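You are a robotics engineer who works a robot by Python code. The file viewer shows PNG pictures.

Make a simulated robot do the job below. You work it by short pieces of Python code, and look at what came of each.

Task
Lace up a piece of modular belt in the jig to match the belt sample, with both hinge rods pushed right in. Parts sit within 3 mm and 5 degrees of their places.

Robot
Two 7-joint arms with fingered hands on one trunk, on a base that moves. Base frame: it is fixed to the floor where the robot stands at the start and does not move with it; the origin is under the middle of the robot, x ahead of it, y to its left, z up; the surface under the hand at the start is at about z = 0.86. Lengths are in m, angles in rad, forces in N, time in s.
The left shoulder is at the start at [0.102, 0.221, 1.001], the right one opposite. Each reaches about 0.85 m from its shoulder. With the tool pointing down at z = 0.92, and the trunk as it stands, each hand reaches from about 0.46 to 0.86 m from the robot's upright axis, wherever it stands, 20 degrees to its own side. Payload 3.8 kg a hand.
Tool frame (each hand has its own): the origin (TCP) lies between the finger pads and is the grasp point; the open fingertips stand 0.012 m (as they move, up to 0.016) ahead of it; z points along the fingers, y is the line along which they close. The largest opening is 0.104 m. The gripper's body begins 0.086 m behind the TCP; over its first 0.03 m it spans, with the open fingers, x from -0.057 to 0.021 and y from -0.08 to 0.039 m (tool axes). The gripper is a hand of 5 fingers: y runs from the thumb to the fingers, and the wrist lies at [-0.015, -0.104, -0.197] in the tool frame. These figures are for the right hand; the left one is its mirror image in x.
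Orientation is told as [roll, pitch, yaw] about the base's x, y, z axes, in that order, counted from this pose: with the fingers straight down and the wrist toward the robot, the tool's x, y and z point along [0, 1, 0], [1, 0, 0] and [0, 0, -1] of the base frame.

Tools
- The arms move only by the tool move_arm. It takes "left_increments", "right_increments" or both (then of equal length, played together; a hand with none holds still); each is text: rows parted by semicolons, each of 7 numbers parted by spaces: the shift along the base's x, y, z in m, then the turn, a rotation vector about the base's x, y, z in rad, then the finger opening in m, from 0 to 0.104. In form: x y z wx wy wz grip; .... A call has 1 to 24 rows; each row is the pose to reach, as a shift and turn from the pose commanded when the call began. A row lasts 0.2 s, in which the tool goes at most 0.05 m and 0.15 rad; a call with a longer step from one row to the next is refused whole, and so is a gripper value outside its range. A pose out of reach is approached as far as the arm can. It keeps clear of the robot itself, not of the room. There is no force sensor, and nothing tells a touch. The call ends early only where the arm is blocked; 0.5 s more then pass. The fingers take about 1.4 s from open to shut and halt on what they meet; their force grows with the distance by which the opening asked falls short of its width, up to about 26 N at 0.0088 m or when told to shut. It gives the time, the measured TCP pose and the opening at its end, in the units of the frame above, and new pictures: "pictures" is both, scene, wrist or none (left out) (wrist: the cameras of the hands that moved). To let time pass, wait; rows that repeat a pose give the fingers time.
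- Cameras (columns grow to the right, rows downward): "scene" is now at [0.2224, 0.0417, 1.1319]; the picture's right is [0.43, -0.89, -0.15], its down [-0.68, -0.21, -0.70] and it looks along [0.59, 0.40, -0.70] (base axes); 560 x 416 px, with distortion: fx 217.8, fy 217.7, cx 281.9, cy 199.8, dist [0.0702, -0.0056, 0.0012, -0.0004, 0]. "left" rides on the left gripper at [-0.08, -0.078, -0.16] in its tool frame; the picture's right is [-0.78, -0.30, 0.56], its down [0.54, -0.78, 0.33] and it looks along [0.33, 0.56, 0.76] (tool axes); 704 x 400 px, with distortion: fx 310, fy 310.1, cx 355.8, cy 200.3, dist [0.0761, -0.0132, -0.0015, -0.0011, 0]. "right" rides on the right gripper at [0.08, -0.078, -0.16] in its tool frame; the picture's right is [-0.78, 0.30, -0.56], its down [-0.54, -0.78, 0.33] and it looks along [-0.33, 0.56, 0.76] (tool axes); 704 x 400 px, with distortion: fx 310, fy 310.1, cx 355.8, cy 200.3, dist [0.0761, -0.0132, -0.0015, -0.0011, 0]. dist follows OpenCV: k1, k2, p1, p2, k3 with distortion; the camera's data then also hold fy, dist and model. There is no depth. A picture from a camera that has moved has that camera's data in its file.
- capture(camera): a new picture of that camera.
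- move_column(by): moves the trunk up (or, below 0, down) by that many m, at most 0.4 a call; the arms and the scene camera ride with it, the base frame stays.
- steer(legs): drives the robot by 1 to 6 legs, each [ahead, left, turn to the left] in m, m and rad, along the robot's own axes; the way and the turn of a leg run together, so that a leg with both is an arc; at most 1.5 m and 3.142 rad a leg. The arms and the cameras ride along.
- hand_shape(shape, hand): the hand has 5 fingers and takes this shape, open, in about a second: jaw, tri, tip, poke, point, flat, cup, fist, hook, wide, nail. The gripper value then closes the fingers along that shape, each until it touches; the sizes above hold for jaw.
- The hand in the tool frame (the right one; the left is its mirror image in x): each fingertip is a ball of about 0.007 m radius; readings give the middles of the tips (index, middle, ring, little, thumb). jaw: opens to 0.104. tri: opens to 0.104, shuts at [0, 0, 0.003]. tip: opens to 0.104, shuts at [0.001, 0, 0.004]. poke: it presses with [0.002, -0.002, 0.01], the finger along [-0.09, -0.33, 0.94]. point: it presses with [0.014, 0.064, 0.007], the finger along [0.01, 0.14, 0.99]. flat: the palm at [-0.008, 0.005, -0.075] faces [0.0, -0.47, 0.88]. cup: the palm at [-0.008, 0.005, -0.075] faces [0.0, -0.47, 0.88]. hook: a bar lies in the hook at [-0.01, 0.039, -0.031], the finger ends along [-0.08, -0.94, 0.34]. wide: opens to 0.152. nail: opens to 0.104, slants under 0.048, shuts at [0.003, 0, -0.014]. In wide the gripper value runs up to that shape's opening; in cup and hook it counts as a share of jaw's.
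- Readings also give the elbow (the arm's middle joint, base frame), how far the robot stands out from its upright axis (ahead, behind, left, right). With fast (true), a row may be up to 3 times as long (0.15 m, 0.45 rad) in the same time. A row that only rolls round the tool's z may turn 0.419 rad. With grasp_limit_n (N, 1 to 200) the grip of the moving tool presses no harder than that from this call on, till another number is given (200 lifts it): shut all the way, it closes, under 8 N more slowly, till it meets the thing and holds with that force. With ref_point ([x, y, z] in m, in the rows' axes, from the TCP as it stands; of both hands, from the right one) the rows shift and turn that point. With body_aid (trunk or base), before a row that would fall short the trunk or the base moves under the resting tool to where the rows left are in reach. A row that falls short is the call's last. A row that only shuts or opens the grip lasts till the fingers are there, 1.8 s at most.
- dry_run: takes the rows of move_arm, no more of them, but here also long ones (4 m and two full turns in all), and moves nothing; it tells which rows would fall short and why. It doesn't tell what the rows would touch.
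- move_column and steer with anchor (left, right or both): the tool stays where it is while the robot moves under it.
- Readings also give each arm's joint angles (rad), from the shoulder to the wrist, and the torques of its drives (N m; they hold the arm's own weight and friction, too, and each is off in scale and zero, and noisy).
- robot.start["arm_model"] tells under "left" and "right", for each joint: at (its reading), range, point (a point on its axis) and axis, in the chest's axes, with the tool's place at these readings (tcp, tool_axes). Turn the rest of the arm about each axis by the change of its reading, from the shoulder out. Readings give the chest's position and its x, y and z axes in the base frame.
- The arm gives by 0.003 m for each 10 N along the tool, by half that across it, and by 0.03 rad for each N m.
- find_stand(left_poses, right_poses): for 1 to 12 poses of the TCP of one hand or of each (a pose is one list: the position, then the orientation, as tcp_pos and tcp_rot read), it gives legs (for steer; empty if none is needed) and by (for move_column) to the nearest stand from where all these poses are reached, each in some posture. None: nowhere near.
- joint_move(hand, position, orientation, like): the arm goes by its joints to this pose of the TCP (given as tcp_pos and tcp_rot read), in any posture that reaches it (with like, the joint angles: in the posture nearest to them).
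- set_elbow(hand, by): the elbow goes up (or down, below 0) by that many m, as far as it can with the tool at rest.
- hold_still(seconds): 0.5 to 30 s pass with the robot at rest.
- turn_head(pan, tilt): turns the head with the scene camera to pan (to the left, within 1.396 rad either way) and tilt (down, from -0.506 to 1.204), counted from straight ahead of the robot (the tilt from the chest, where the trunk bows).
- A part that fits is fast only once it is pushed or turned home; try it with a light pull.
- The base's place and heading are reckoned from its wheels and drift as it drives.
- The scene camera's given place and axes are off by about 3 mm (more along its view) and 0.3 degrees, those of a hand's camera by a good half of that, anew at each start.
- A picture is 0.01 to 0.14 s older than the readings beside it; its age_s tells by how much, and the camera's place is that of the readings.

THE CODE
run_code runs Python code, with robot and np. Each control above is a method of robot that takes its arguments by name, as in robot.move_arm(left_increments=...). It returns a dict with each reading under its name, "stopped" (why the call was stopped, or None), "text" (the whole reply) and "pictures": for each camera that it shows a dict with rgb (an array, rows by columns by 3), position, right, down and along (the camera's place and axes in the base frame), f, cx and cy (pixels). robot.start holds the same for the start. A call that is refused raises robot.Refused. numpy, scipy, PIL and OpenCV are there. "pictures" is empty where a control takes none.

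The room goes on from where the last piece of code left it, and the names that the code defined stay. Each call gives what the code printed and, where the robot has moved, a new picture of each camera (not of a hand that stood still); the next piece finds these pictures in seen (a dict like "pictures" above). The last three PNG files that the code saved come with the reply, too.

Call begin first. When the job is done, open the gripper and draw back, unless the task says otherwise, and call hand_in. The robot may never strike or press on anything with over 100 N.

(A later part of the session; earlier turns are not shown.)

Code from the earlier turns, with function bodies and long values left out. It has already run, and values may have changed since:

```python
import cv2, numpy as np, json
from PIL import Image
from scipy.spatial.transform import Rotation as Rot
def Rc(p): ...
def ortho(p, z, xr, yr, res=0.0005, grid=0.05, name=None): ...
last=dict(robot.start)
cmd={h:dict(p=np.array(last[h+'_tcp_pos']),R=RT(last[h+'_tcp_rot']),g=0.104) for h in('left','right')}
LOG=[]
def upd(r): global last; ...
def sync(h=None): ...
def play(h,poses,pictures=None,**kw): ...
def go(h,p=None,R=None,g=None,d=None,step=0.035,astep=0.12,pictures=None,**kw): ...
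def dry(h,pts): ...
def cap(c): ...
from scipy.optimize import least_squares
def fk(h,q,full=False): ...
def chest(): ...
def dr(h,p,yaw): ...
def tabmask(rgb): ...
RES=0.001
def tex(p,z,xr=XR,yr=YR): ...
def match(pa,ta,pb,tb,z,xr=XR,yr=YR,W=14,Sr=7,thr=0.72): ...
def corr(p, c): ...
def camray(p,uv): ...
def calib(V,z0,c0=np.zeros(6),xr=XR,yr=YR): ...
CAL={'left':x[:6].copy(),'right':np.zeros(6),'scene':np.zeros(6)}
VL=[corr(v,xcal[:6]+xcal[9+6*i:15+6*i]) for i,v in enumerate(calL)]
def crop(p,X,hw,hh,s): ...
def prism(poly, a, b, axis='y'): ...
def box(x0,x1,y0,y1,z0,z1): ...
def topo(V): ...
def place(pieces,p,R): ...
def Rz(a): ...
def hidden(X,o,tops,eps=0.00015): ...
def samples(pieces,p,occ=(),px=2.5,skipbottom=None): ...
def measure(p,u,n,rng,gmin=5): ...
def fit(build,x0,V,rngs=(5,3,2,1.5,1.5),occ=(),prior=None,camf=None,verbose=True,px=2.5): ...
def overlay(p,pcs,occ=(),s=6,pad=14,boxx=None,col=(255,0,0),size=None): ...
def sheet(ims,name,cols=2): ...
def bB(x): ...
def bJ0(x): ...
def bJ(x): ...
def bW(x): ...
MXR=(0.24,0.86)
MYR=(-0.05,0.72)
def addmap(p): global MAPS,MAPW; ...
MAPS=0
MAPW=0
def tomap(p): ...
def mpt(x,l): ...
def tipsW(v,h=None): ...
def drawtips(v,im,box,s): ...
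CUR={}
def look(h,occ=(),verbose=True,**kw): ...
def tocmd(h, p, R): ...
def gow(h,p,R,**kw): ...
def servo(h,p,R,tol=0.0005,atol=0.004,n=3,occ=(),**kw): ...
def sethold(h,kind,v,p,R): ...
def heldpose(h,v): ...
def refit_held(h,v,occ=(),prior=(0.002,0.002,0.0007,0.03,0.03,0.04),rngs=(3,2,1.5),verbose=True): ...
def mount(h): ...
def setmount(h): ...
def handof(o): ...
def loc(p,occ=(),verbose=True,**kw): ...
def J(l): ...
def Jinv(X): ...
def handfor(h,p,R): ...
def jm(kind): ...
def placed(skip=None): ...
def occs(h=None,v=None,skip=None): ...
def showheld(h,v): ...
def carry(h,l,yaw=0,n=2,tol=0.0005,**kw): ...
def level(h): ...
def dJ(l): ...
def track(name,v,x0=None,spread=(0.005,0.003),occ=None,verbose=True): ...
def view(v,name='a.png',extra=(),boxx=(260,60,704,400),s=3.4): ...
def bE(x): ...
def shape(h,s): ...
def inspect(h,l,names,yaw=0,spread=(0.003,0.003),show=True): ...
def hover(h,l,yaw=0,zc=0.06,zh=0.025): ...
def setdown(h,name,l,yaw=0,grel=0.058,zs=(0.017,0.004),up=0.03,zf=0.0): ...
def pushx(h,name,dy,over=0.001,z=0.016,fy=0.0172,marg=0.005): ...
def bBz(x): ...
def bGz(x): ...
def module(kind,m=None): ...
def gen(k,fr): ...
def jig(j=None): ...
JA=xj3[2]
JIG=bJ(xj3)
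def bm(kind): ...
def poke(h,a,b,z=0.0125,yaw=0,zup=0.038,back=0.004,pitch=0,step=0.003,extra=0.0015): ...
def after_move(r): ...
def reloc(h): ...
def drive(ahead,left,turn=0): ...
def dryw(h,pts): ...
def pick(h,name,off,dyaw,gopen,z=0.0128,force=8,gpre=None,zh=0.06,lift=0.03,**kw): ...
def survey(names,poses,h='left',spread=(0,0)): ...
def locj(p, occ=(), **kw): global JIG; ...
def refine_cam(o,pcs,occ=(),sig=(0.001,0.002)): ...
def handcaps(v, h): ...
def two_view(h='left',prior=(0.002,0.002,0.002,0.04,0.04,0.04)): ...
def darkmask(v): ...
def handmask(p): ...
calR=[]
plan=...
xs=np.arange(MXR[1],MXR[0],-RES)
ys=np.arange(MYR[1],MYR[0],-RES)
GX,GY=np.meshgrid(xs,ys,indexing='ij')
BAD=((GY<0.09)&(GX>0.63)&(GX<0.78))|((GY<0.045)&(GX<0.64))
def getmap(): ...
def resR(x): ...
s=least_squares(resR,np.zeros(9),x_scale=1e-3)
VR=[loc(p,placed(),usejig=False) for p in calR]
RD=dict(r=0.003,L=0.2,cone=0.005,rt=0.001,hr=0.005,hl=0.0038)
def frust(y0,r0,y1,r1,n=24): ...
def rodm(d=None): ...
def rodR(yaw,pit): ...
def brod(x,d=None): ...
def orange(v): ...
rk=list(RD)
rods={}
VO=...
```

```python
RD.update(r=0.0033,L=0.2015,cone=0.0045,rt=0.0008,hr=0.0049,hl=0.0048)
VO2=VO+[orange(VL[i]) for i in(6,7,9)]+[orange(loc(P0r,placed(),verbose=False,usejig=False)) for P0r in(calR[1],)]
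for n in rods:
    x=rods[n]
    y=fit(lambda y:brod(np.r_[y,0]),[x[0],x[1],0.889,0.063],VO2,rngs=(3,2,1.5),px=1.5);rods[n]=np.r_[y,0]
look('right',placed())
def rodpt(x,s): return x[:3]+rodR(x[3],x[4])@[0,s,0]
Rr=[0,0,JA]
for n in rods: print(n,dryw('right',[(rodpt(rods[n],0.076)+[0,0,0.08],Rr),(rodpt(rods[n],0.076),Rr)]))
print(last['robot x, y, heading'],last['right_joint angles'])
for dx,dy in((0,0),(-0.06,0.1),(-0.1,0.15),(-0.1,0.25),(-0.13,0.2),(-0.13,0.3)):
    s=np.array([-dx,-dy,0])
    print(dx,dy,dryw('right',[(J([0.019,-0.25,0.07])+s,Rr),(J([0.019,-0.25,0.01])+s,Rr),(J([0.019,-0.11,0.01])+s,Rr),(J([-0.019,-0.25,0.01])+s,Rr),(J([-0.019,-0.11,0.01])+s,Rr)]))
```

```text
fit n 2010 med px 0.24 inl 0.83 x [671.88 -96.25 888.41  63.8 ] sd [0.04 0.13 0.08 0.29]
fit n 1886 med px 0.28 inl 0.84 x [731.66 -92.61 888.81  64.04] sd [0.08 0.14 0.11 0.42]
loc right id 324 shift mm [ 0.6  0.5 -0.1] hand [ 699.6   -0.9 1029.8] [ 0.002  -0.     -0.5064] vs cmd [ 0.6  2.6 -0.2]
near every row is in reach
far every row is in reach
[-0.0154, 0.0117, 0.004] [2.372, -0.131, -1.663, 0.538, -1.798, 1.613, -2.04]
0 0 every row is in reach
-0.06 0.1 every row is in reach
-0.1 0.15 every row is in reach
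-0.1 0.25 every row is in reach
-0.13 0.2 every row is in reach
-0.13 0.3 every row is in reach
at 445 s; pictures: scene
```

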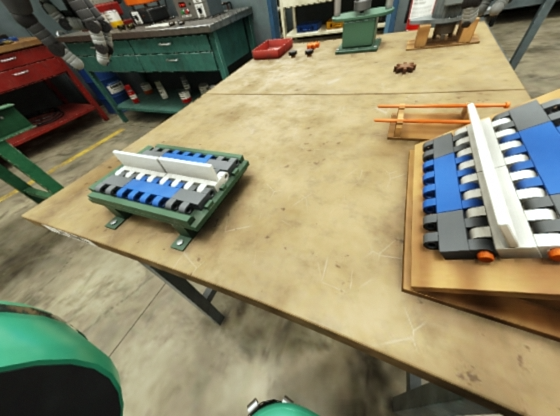

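```python
for v in VR: addmap(v)
SG=0.078
def rodview(v,pcs,name='a.png',boxx=(0,100,460,400),s=3.4):
    Image.fromarray(drawtips(v,overlay(v,pcs,boxx=boxx,s=s,col=(0,255,0)),boxx,s)).save(name)
def rod_approach(n):
    x=rods[n];G=rodpt(x,SG)+[0,0,0.0034];R=[0,0,x[3]]
    gow('right',G+[0,0,0.10],R,g=0.024);look('right',verbose=False)
    gow('right',G+[0,0,0.05],R);v1=look('right',verbose=False)
    v=servo('right',G+[0,0,0.025],R,n=2,tol=0.0007,atol=0.01)
    y=fit(lambda y:brod(np.r_[y,0]),x[:4],[orange(v1),orange(v)]+VO2,rngs=(3,2,1.5),px=1.5);x=rods[n]=np.r_[y,0]
    G=rodpt(x,SG)+[0,0,0.0034];R=[0,0,x[3]]
    v=servo('right',G,R,n=3,tol=0.0007,atol=0.008,step=0.008)
    print(last['right_opening'],np.round((tipsW(v)[[0,1,4]]-x[:3])@Rz(x[3])*1000,1).tolist())
    rodview(v,brod(x));return v
v=rod_approach('near')
```

```text
servo err mm [-0.4  1.  -0.6] rot [ 0.0011  0.0006 -0.0038]
 servo err mm [ 0.1 -0.4  0.3] rot [0.001  0.0014 0.0063]
fit n 2562 med px 0.23 inl 0.85 x [671.88 -96.32 888.49  63.72] sd [0.04 0.11 0.07 0.27]
 servo err mm [-0.4 -0.7  0.6] rot [ 0.0014  0.0024 -0.0031]
 servo err mm [-0.4  0.8 -0.4] rot [ 0.0014  0.0021 -0.0031]
 servo err mm [ 0.7 -0.2  0. ] rot [ 0.0042 -0.0065  0.0053]
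0.0229 [[20.1, 87.2, -1.2], [20.0, 68.7, -0.7], [-19.6, 77.3, 1.1]]
at 451 s; pictures: scene, right, a.png
```

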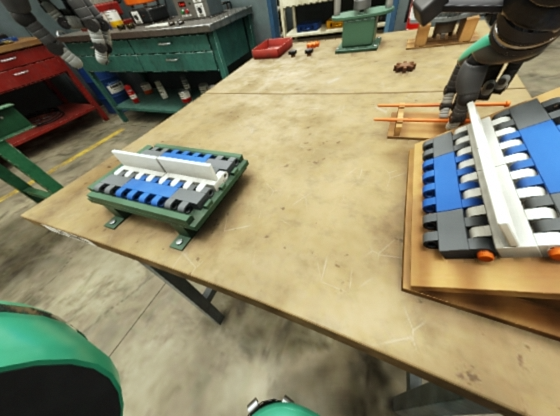

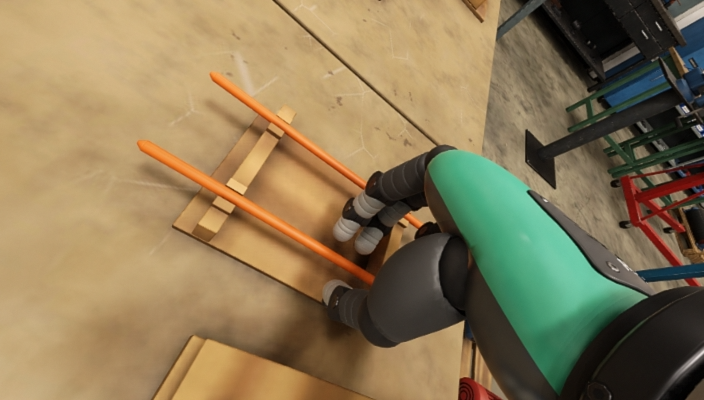

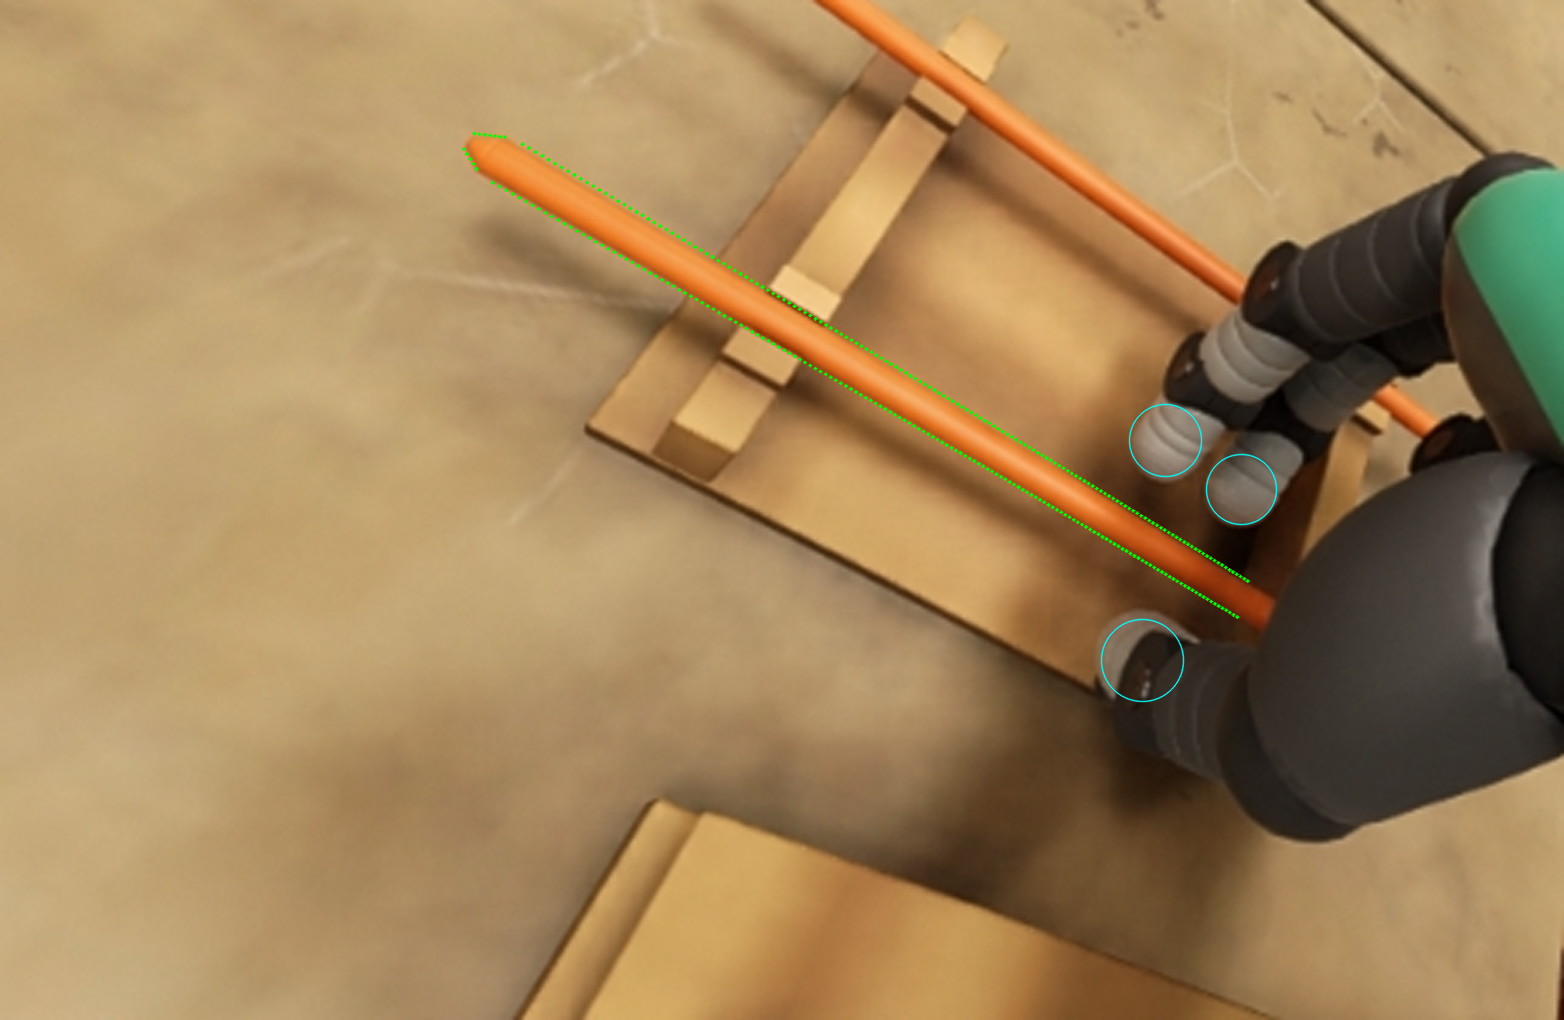

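```python
ROD={}
def setrod(v,x): ROD['p']=v['hR'].T@(x[:3]-v['hp']);ROD['d']=v['hR'].T@rodR(x[3],x[4])[:,1]
def getrod(v):
    d=v['hR']@ROD['d'];return np.r_[v['hp']+v['hR']@ROD['p'],np.arctan2(-d[0],d[1]),np.arcsin(d[2])]
def fitrod(V,x0,sg=SG,prior=(0.002,0.003,0.0007,0.06,0.06),rngs=(8,5,3,2,1.5),occ=(),verbose=True):
    # parameters: shift of the gripped point, yaw, pitch
    g0=rodpt(x0,sg)
    def px(y):
        Rm=rodR(x0[3]+y[3],x0[4]+y[4]);return np.r_[g0+y[:3]-Rm@[0,sg,0],x0[3]+y[3],x0[4]+y[4]]
    y=fit(lambda y:brod(px(y)),np.zeros(5),[orange(v) for v in V],rngs=rngs,prior=prior,px=1.5,occ=occ,verbose=verbose)
    return px(y)
def rod_grab(n):
    go('right',g=0.012);go('right',g=0.0,grasp_limit_n=10);v=look('right')
    x=fitrod([v],rods[n],prior=(0.002,0.003,0.0005,0.03,0.005))
    print(last['right_opening'],np.round((tipsW(v)[[0,1,4]]-x[:3])@Rz(x[3])*1000,1).tolist())
    setrod(v,x);go('right',d=[0,0,0.012],step=0.004);v=look('right',verbose=False)
    x=fitrod([v],getrod(v));setrod(v,x);print(x);rodview(v,brod(x));return v
v=rod_grab('near')
```

```text
loc right id 332 shift mm [-0.5  0.6  1.2] hand [667.4 -18.4 891.8] [ 0.0039 -0.006   0.0693] vs cmd [0.5 1.7 0.5]
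fit n 268 med px 0.12 inl 0.93 x [   0.31    4.36    0.04  -42.72 -103.96] sd [ 0.25  0.85  0.5   8.44 17.78]
0.0048 [[6.9, 83.1, -8.5], [8.6, 64.4, -7.0], [-8.7, 73.1, -6.3]]
fit n 268 med px 0.10 inl 0.96 x [  0.02   0.86  -0.11  -0.43 -30.62] sd [ 0.35  0.83  0.72  8.12 17.12]
[ 0.6688 -0.0905  0.9099  0.0209 -0.1338]
at 455 s; pictures: scene, right, a.png
```

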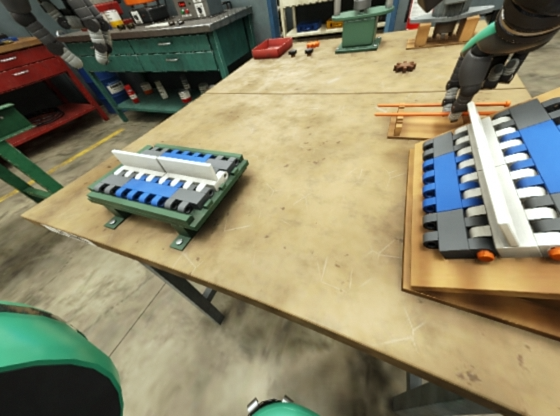

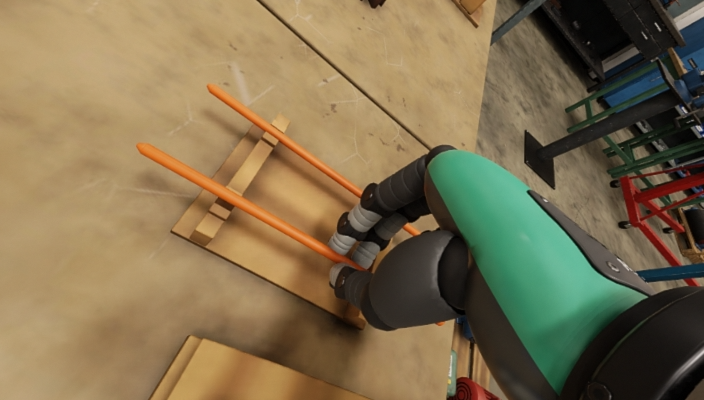

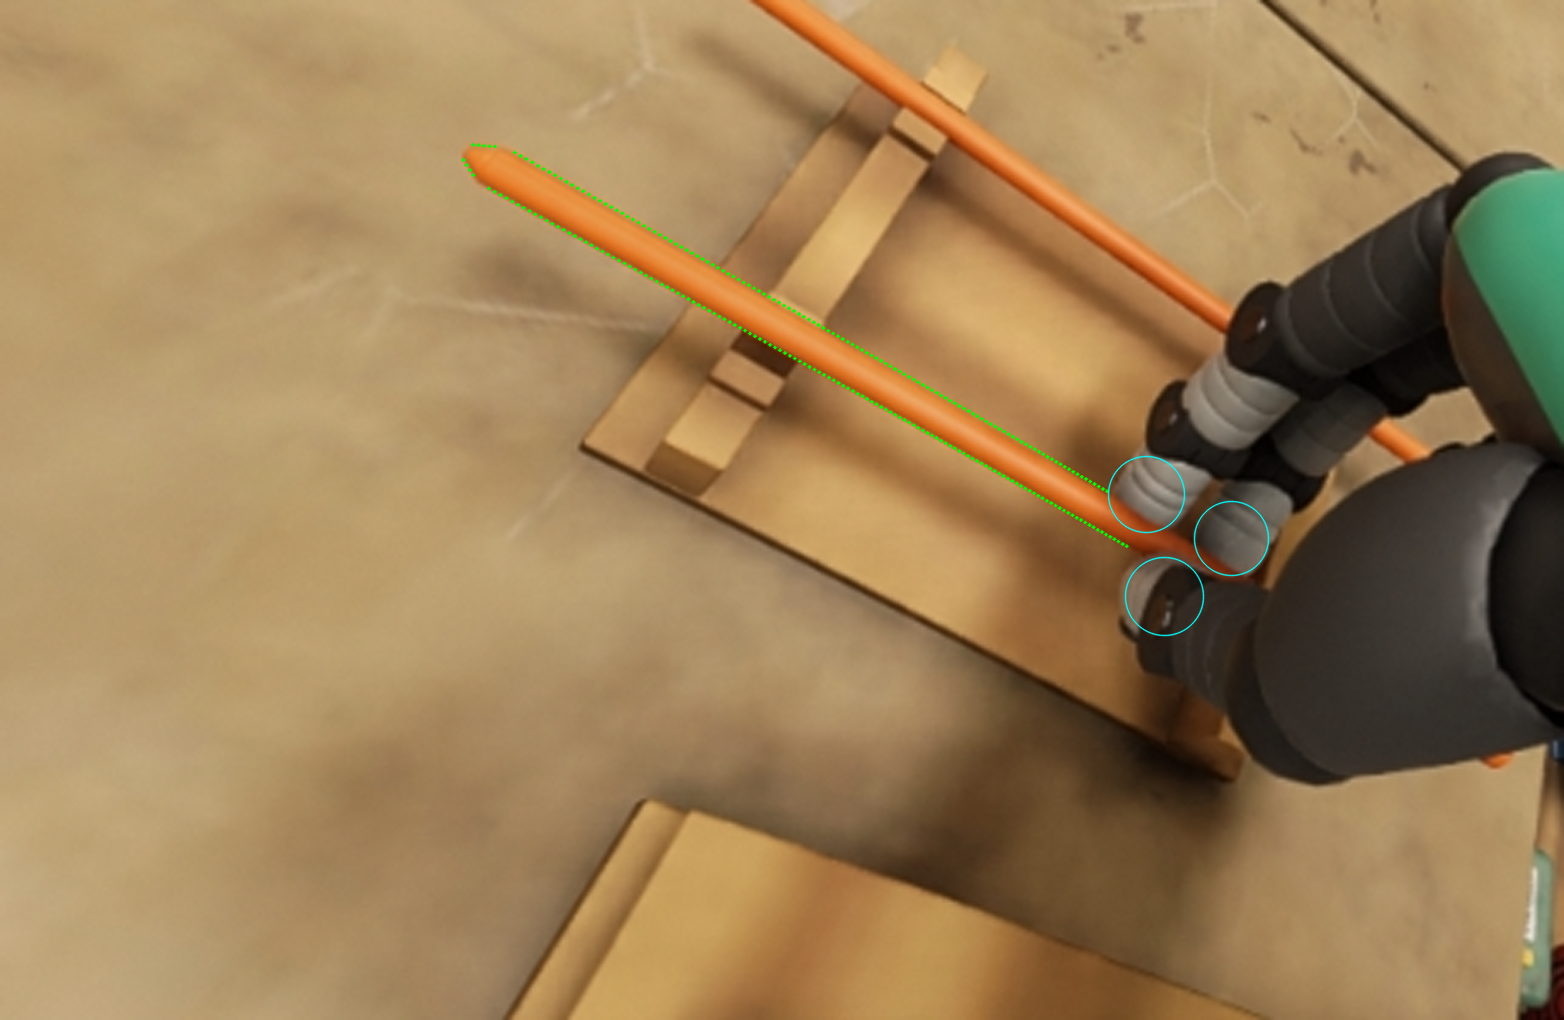

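```python
setrod(loc(LOG[332],verbose=False),rods['near'])
go('right',d=[0,0,0.05],step=0.015);v=look('right',verbose=False)
gow('right',[0.66,0.13,0.96],[0,0,JA],step=0.025)
gow('right',J([0.019,-0.255,0.05]),[0,0,JA],step=0.025);v=look('right',placed())
sc=loc(cap('scene'),placed(),sig=(0.004,0.006));vl=look('left',placed())
print(last['right_elbow'],last['right_joint angles'])
x=getrod(v)
sheet([overlay(q,brod(x)+placed(),boxx=(0,0,q['rgb'].shape[1],q['rgb'].shape[0]),s=1.5,col=(0,255,0)) for q in(v,sc,vl)],'a.png')
```

```text
loc right id 335 shift mm [-0.   1.3  0.9] hand [417.  131.3 950.6] [-0.0069 -0.0002  0.0586] vs cmd [1.4 1.  1.1]
loc scene id 336 shift mm [ 3.6  1.9 -3.2]
loc left id 337 shift mm [-0.7 -0.7  1.1] hand [ 450.9  520.4 1059.2] [-0.0002  0.011  -0.5989] vs cmd [ 3.6  0.3 -0.6]
[0.342, -0.2145, 1.1441] [2.457, 0.122, -1.51, 1.852, -1.663, 1.613, -1.471]
at 460 s; pictures: scene, right
```

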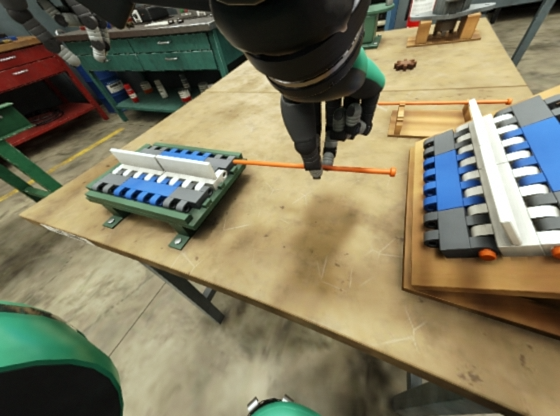

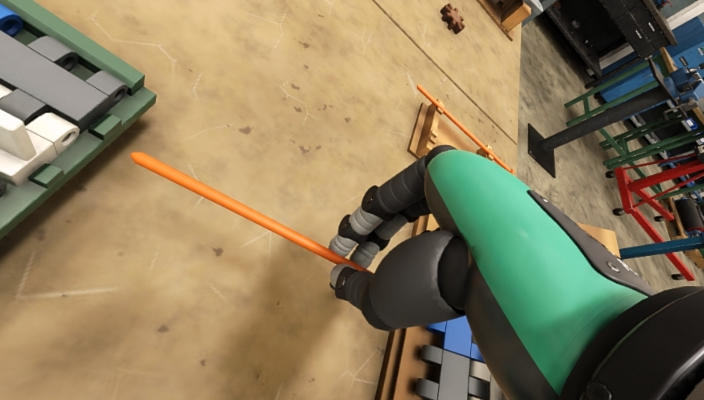

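```python
def showrod(x):
    a=Jinv(x[:3]);t=Jinv(rodpt(x,RD['L']));print(' rod head',np.round(a*1000,1),'tip',np.round(t*1000,1),'yaw %.4f pitch %.4f'%(x[3]-JA,x[4]));return a,t
def rod2(x0=None,rngs=(8,5,3,2,1.5),sg=SG,prior=(0.003,0.003,0.003,0.08,0.08),held=True,save_=True,extra=()):
    v=look('right',placed(),verbose=False);hc=handcaps(v,'right')
    x0=getrod(v) if x0 is None else x0
    sc=loc(cap('scene'),placed()+hc,sig=(0.004,0.006),verbose=False);sc=refine_cam(sc,JIG+placed(),hc+brod(x0))
    x=fitrod([v,sc]+list(extra),x0,sg=sg,prior=prior,rngs=rngs,occ=placed()+JIG)
    if held: setrod(v,x)
    showrod(x)
    if save_: sheet([overlay(v,brod(x)+placed(),occ=JIG,boxx=(0,30,420,330),s=2.8,col=(0,255,0)),overlay(sc,brod(x),occ=placed()+JIG,boxx=(130,100,430,260),s=3.9,col=(0,255,0))],'a.png',1)
    return x
x=rod2()
```

```text
fit n 472 med px 0.33 inl 0.80 x [  0.54  -0.05  -0.54  45.47 -33.7 ] sd [0.15 0.19 0.21 1.98 3.04]
 rod head [  22.6 -333.7   50.2] tip [  15.3 -132.5   41.2] yaw 0.0360 pitch -0.0446
at 460 s; pictures: a.png
```

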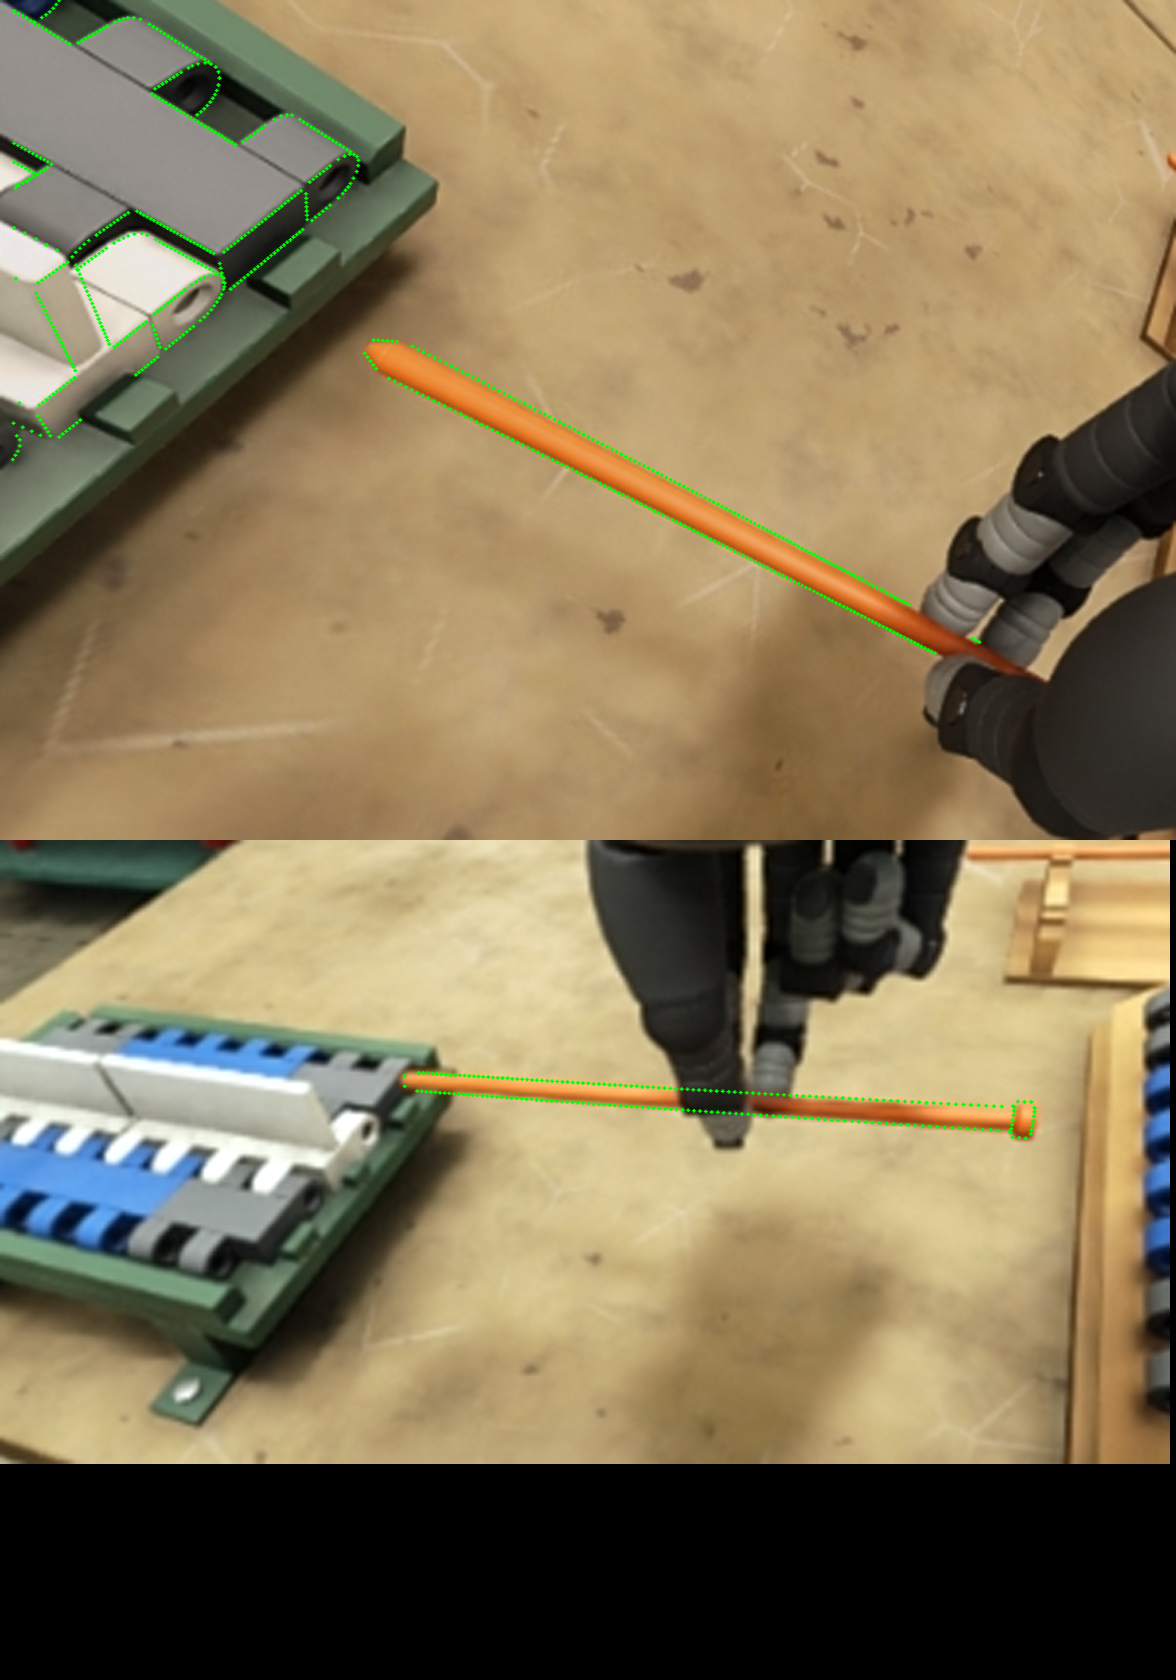

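```python
RD['r']=0.0031
def rod_to(tip,yaw=0,pit=0,step=0.008,**kw):
    v=CUR['right'];x=getrod(v);d0=rodR(x[3],x[4])[:,1];d1=rodR(JA+yaw,pit)[:,1]
    ax=np.cross(d0,d1);Rd=Rot.from_rotvec(ax).as_matrix();Rh=Rd@v['hR']
    t0=v['hR'].T@(rodpt(x,RD['L'])-v['hp'])
    return gow('right',J(tip)-Rh@t0,Rh,step=step,**kw)
XH=0.0195;ZH=0.0072
rod_to([XH,-0.125,0.02]);x=rod2(save_=False)
rod_to([XH,-0.114,ZH+0.001]);x=rod2(save_=False)
rod_to([XH,-0.106,ZH]);x=rod2()
```

```text
fit n 451 med px 0.09 inl 0.91 x [-0.19  0.23  0.13  0.42  0.67] sd [0.12 0.23 0.2  1.77 3.26]
 rod head [  19.2 -326.    20. ] tip [  18.2 -124.5   19.2] yaw 0.0049 pitch -0.0038
fit n 434 med px 0.08 inl 0.88 x [-0.13  0.8   0.16  0.27  0.86] sd [0.13 0.3  0.22 2.1  4.08]
 rod head [  18.8 -314.8    8.4] tip [  19.5 -113.4    9.4] yaw -0.0034 pitch 0.0051
fit n 433 med px 0.11 inl 0.82 x [-0.01 -1.39  0.29  1.47  2.15] sd [0.14 0.27 0.24 2.21 4.25]
 rod head [  19.1 -308.7    6.8] tip [  19.4 -107.2    6.8] yaw -0.0013 pitch -0.0001
at 463 s; pictures: scene, right, a.png
```

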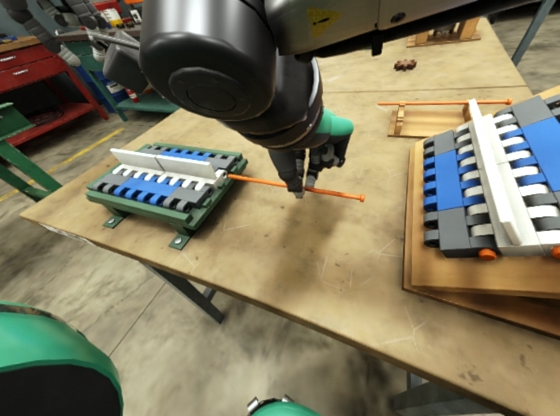

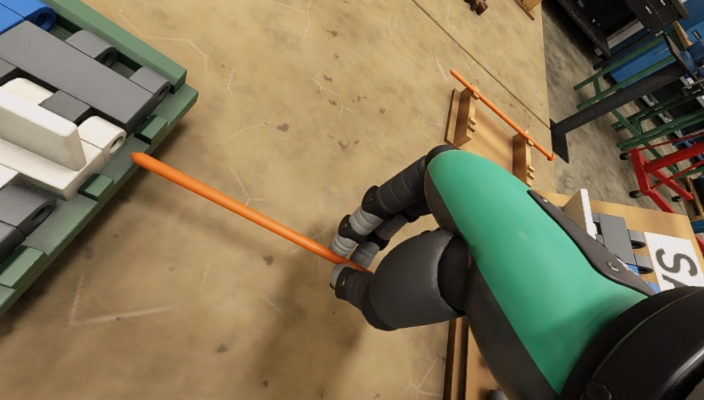

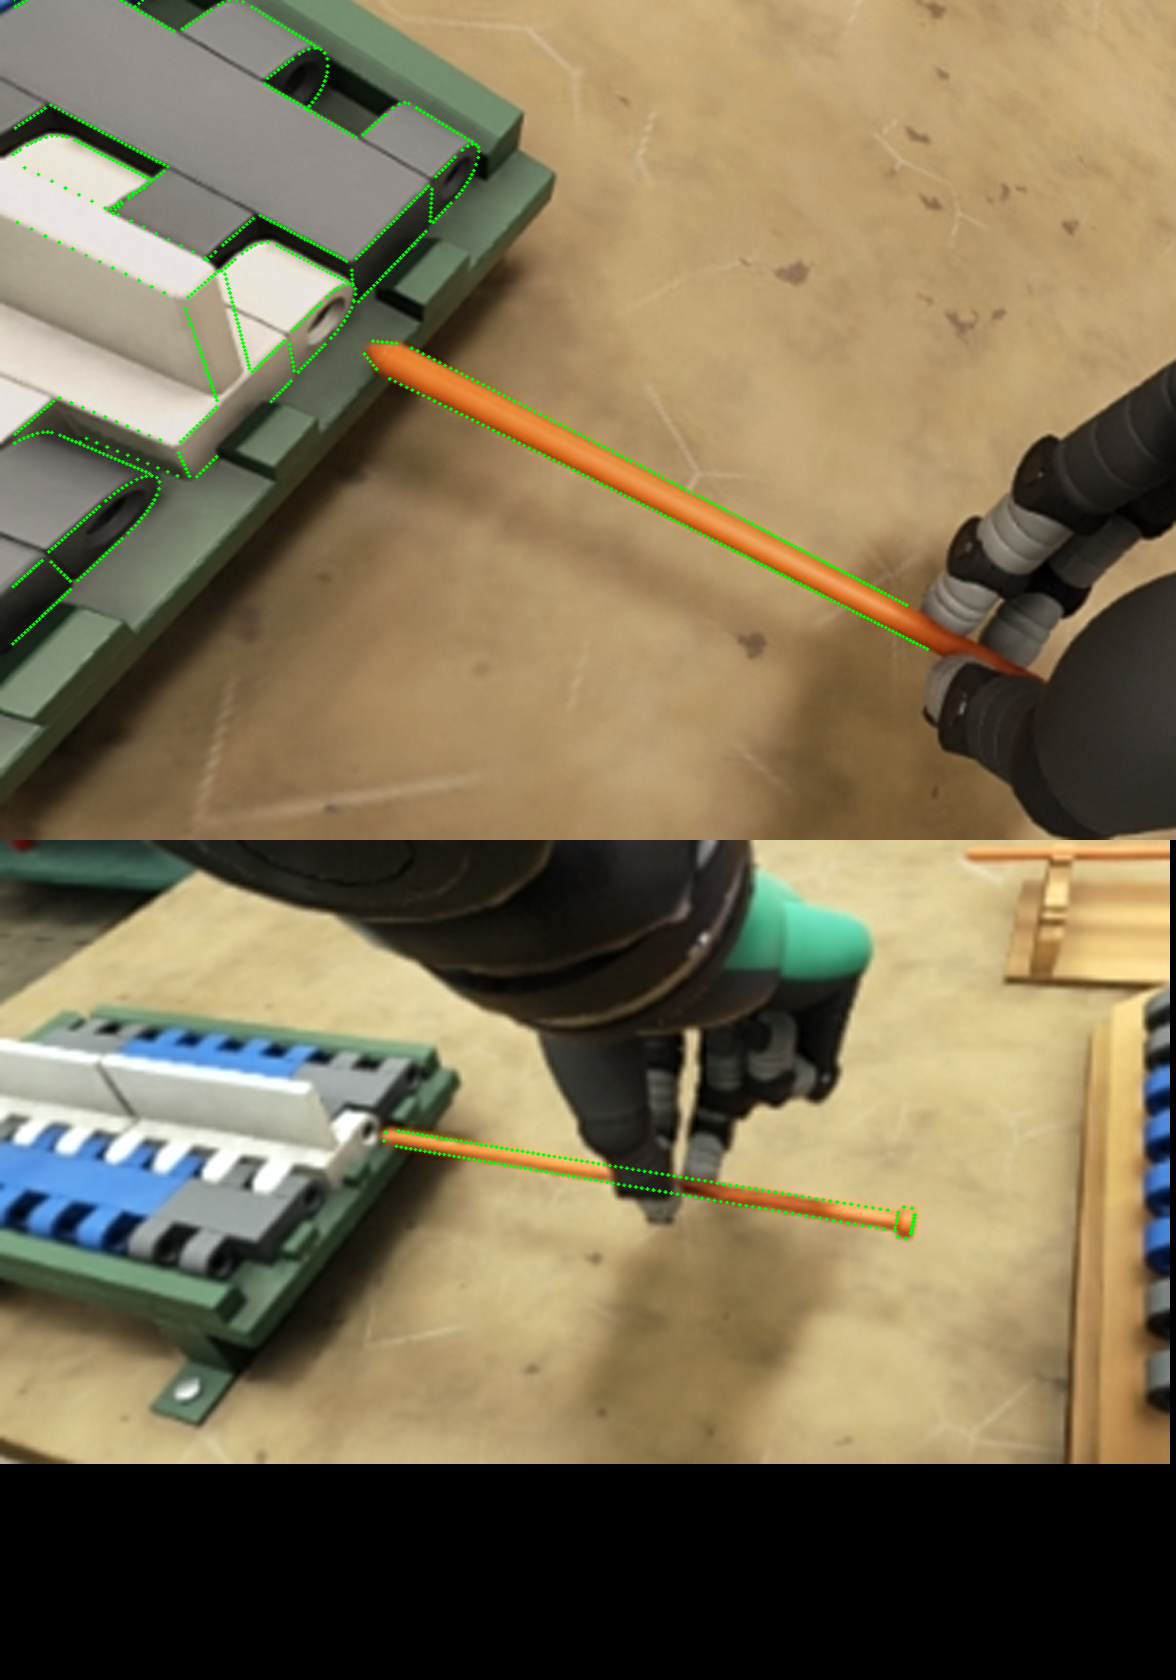

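```python
rod_to([XH,-0.091,ZH],step=0.003);x=rod2(rngs=(4,3,2,1.5),prior=(0.001,0.002,0.001,0.02,0.02),save_=False)
a,t=showrod(x)
if t[1]>-0.094:
    rod_to([XH,-0.071,ZH],step=0.003);x=rod2(rngs=(4,3,2,1.5),prior=(0.001,0.002,0.001,0.02,0.02))
print(np.round(CUR['right']['right_tips'][[0,1,4]]*1000,1).tolist(),last['right_opening'])
```

```text
fit n 404 med px 0.12 inl 0.81 x [ -0.13  -0.81   0.31  -9.54 -11.59] sd [0.15 0.27 0.25 2.65 4.85]
 rod head [  19.8 -293.7    8.2] tip [ 20.3 -92.2   5.8] yaw -0.0026 pitch -0.0118
 rod head [  19.8 -293.7    8.2] tip [ 20.3 -92.2   5.8] yaw -0.0026 pitch -0.0118
fit n 333 med px 0.15 inl 0.80 x [-0.47  0.59  1.    3.01 -2.79] sd [0.21 0.31 0.42 4.1  8.1 ]
 rod head [  18.7 -272.4    8.4] tip [ 18.9 -70.9   9.5] yaw -0.0009 pitch 0.0053
[[8.1, 7.3, 4.5], [-9.3, 8.0, 2.2], [-0.5, -9.7, 1.5]] 0.0036
at 467 s; pictures: scene, right, a.png
```

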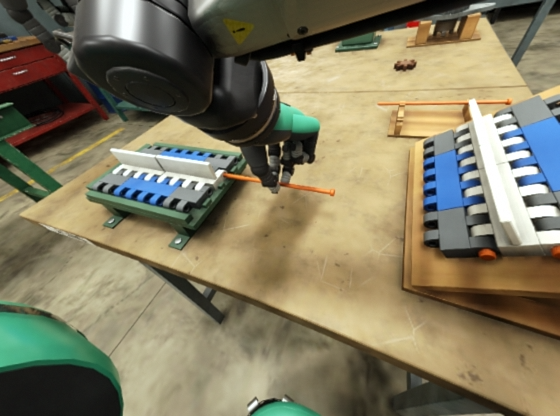

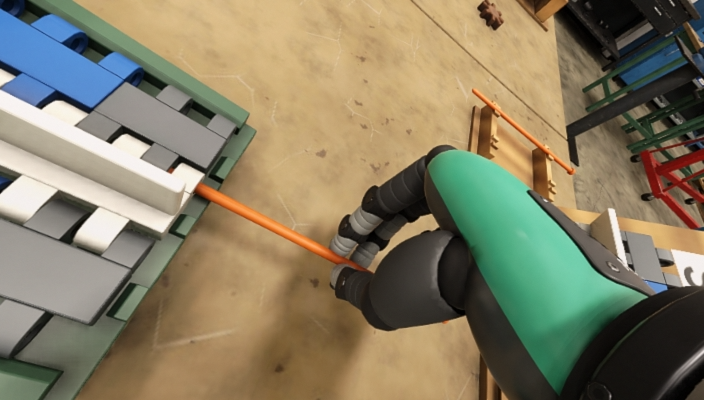

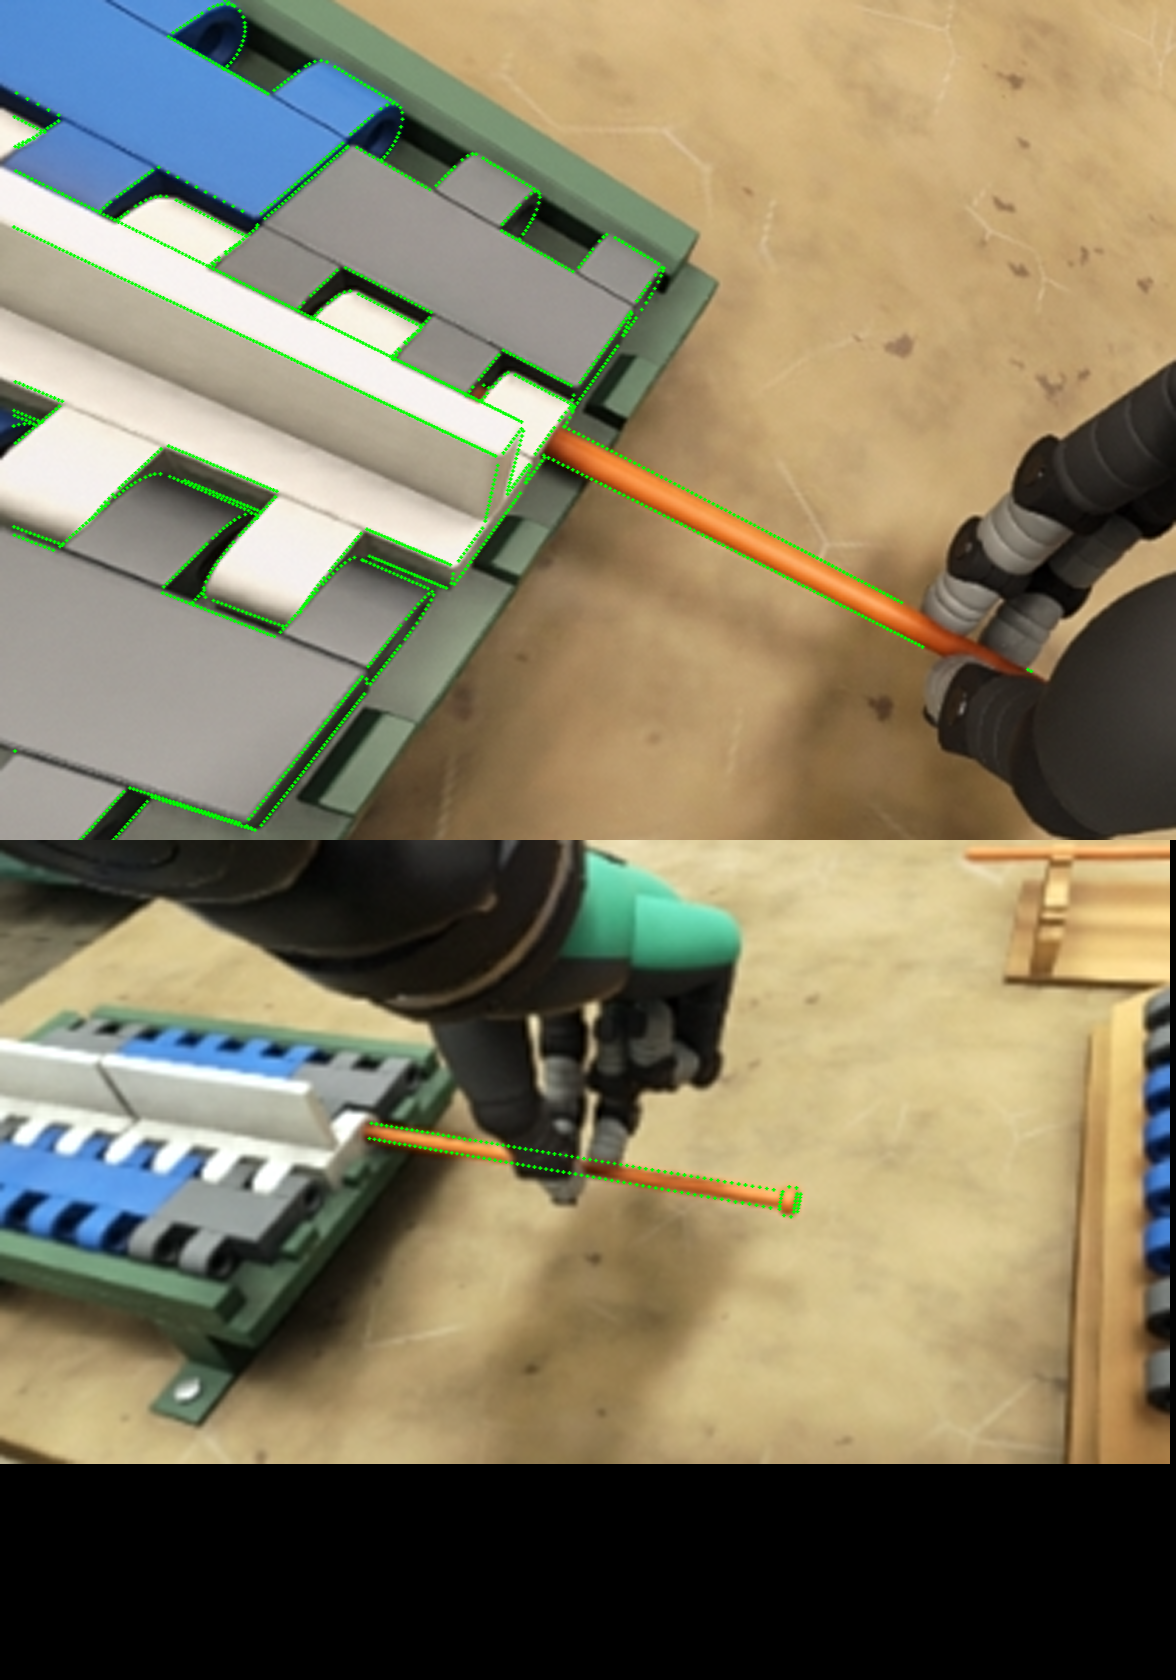

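```python
def feed(ys,xh,zh=ZH):
    v=CUR['right'];Rh=v['hR'].copy();gp=ROD['p']+ROD['d']*SG
    for y in ys:
        r=gow('right',J([xh,y,zh])-Rh@gp,Rh,step=0.003)
        keep=dict(ROD);x=rod2(rngs=(4,3,2,1.5),prior=(0.001,0.003,0.001,0.01,0.01),held=False)
        v=CUR['right'];print('  grip pt',np.round(Jinv(v['hp']+v['hR']@gp)*1000,1),'slip mm %.1f'%((Jinv(x[:3])[1]-Jinv(getrod(v)[:3])[1])*1000))
        if r.get('stopped') or abs(Jinv(x[:3])[1]-Jinv(getrod(v)[:3])[1])>0.004: break
    return x
rod_to([XH,-0.068,ZH],pit=0.002,step=0.003);look('right',placed(),verbose=False)
x=feed([-0.172,-0.152,-0.132],0.0194)
```

```text
fit n 262 med px 0.15 inl 0.80 x [ 0.23  0.18 -0.66 -0.66  2.76] sd [0.24 0.35 0.47 4.34 8.13]
 rod head [  20.  -250.6    6.5] tip [ 20.1 -49.1   6.3] yaw -0.0006 pitch -0.0014
  grip pt [  19.8 -172.8    7.1] slip mm 0.2
fit n 186 med px 0.19 inl 0.87 x [-0.33 -1.02  1.02 20.49 57.9 ] sd [ 0.26  0.61  0.53  7.48 13.22]
 rod head [  20.6 -231.     3.8] tip [ 16.5 -29.8  14.7] yaw 0.0204 pitch 0.0541
  grip pt [  19.4 -152.1    7. ] slip mm -0.9
fit n 117 med px 0.17 inl 0.91 x [ 0.48  0.62 -0.55  1.53 22.4 ] sd [0.32 0.39 0.58 5.86 9.92]
 rod head [  19.2 -209.2    5.1] tip [18.9 -7.7  8.9] yaw 0.0015 pitch 0.0189
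  grip pt [  18.6 -131.8    7.1] slip mm 0.6
at 473 s; pictures: scene, right, a.png
```

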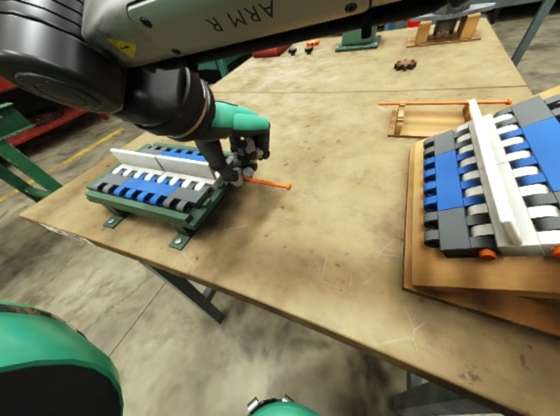

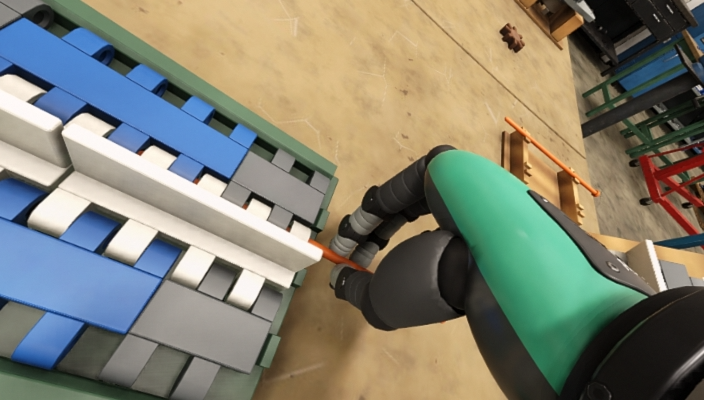

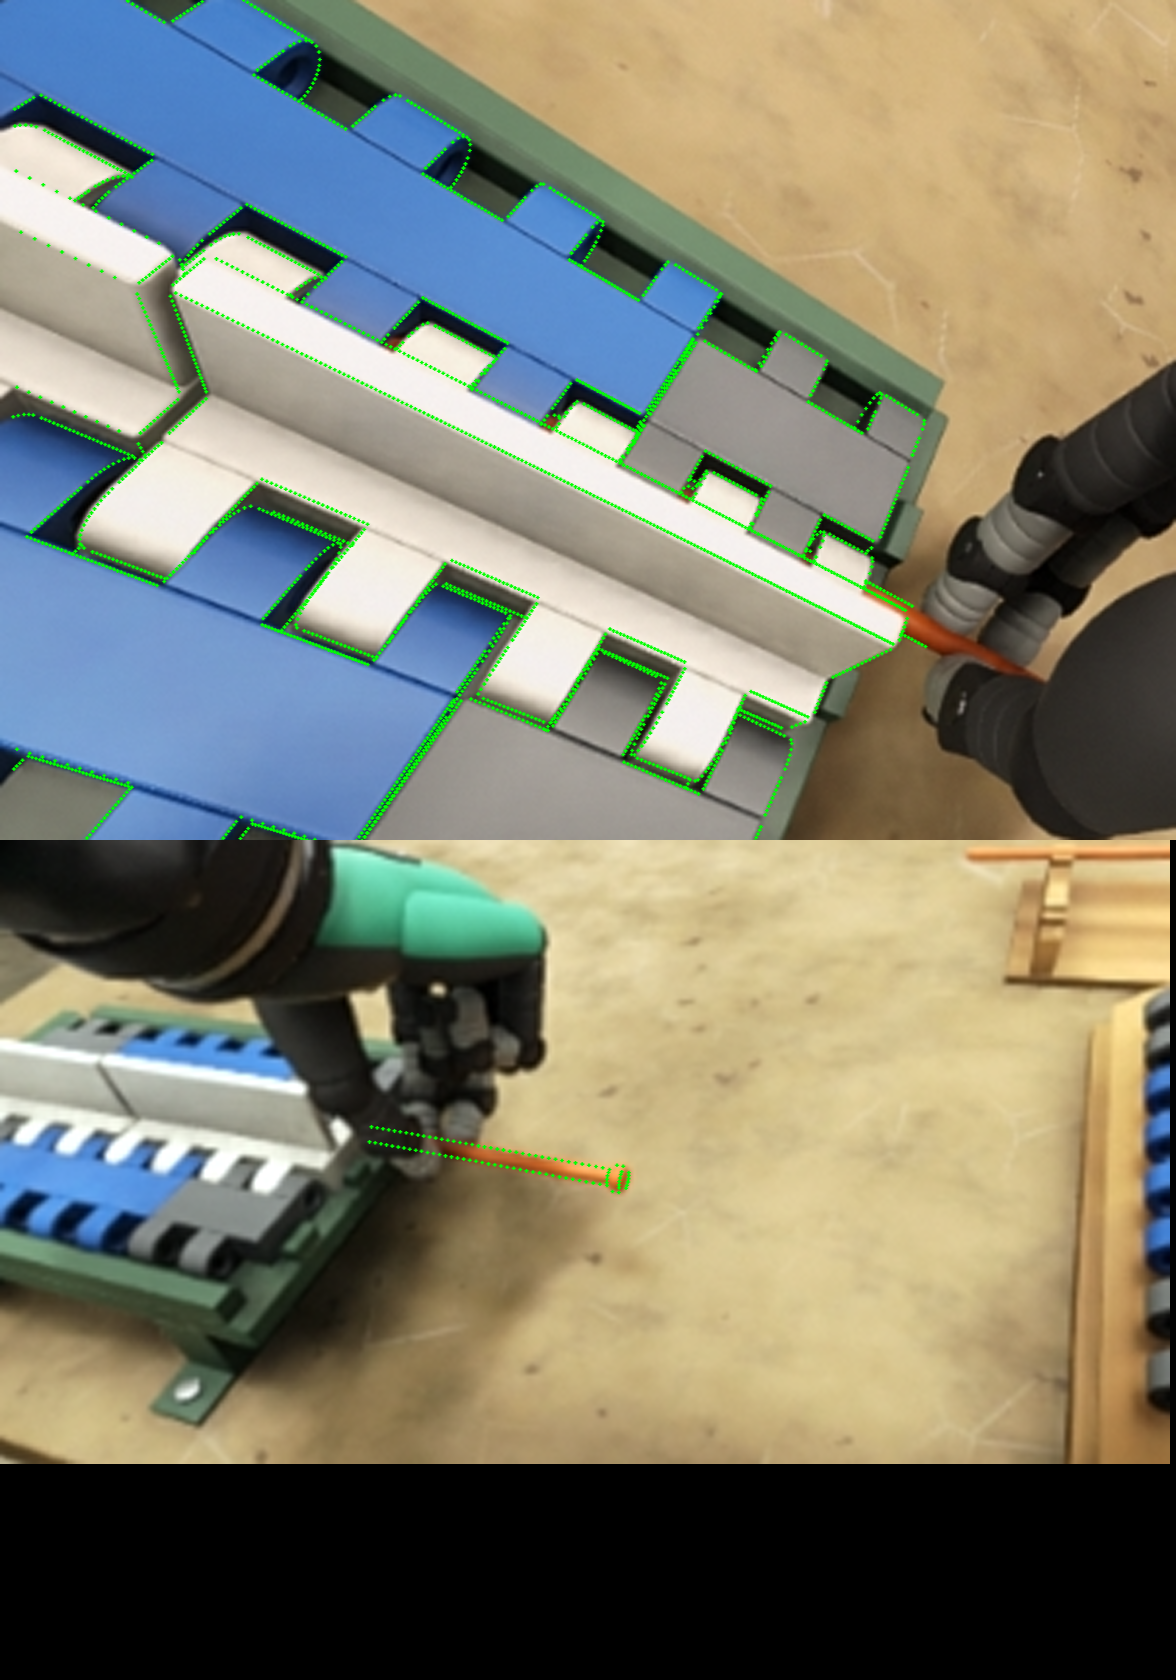

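```python
def rod_release():
    go('right',g=0.022);go('right',d=dJ([0,-0.012,0.004]));go('right',d=dJ([0,-0.03,0.04]),step=0.015)
    shape('right','poke');look('right',placed(),verbose=False)
rod_release()
gow('right',J([0.0194,-0.245,0.045]),[0,0,JA])
xr=np.r_[J([0.0194,-0.2092,0.0065]),JA,0.003]
xr=rod2(xr,sg=0.1,prior=(0.001,0.003,0.001,0.02,0.02),held=False,rngs=(5,3,2,1.5))
print(np.array(last['right_fingertips'])*1000)
```

```text
fit n 521 med px 0.10 inl 0.85 x [ -3.15  -2.22   8.19  34.51 119.1 ] sd [ 0.27  0.29  0.71  4.41 11.22]
 rod head [  19.5 -210.4    2.8] tip [ 12.6 -10.5  27.3] yaw 0.0345 pitch 0.1221
[[  2.3   0.7   2.8]
 [ -9.1  -4.1 -46.8]
 [-25.4  -6.6 -55.6]
 [-36.3  -9.1 -61.6]
 [  6.7  -3.5 -40.6]]
at 479 s; pictures: scene, right, a.png
```

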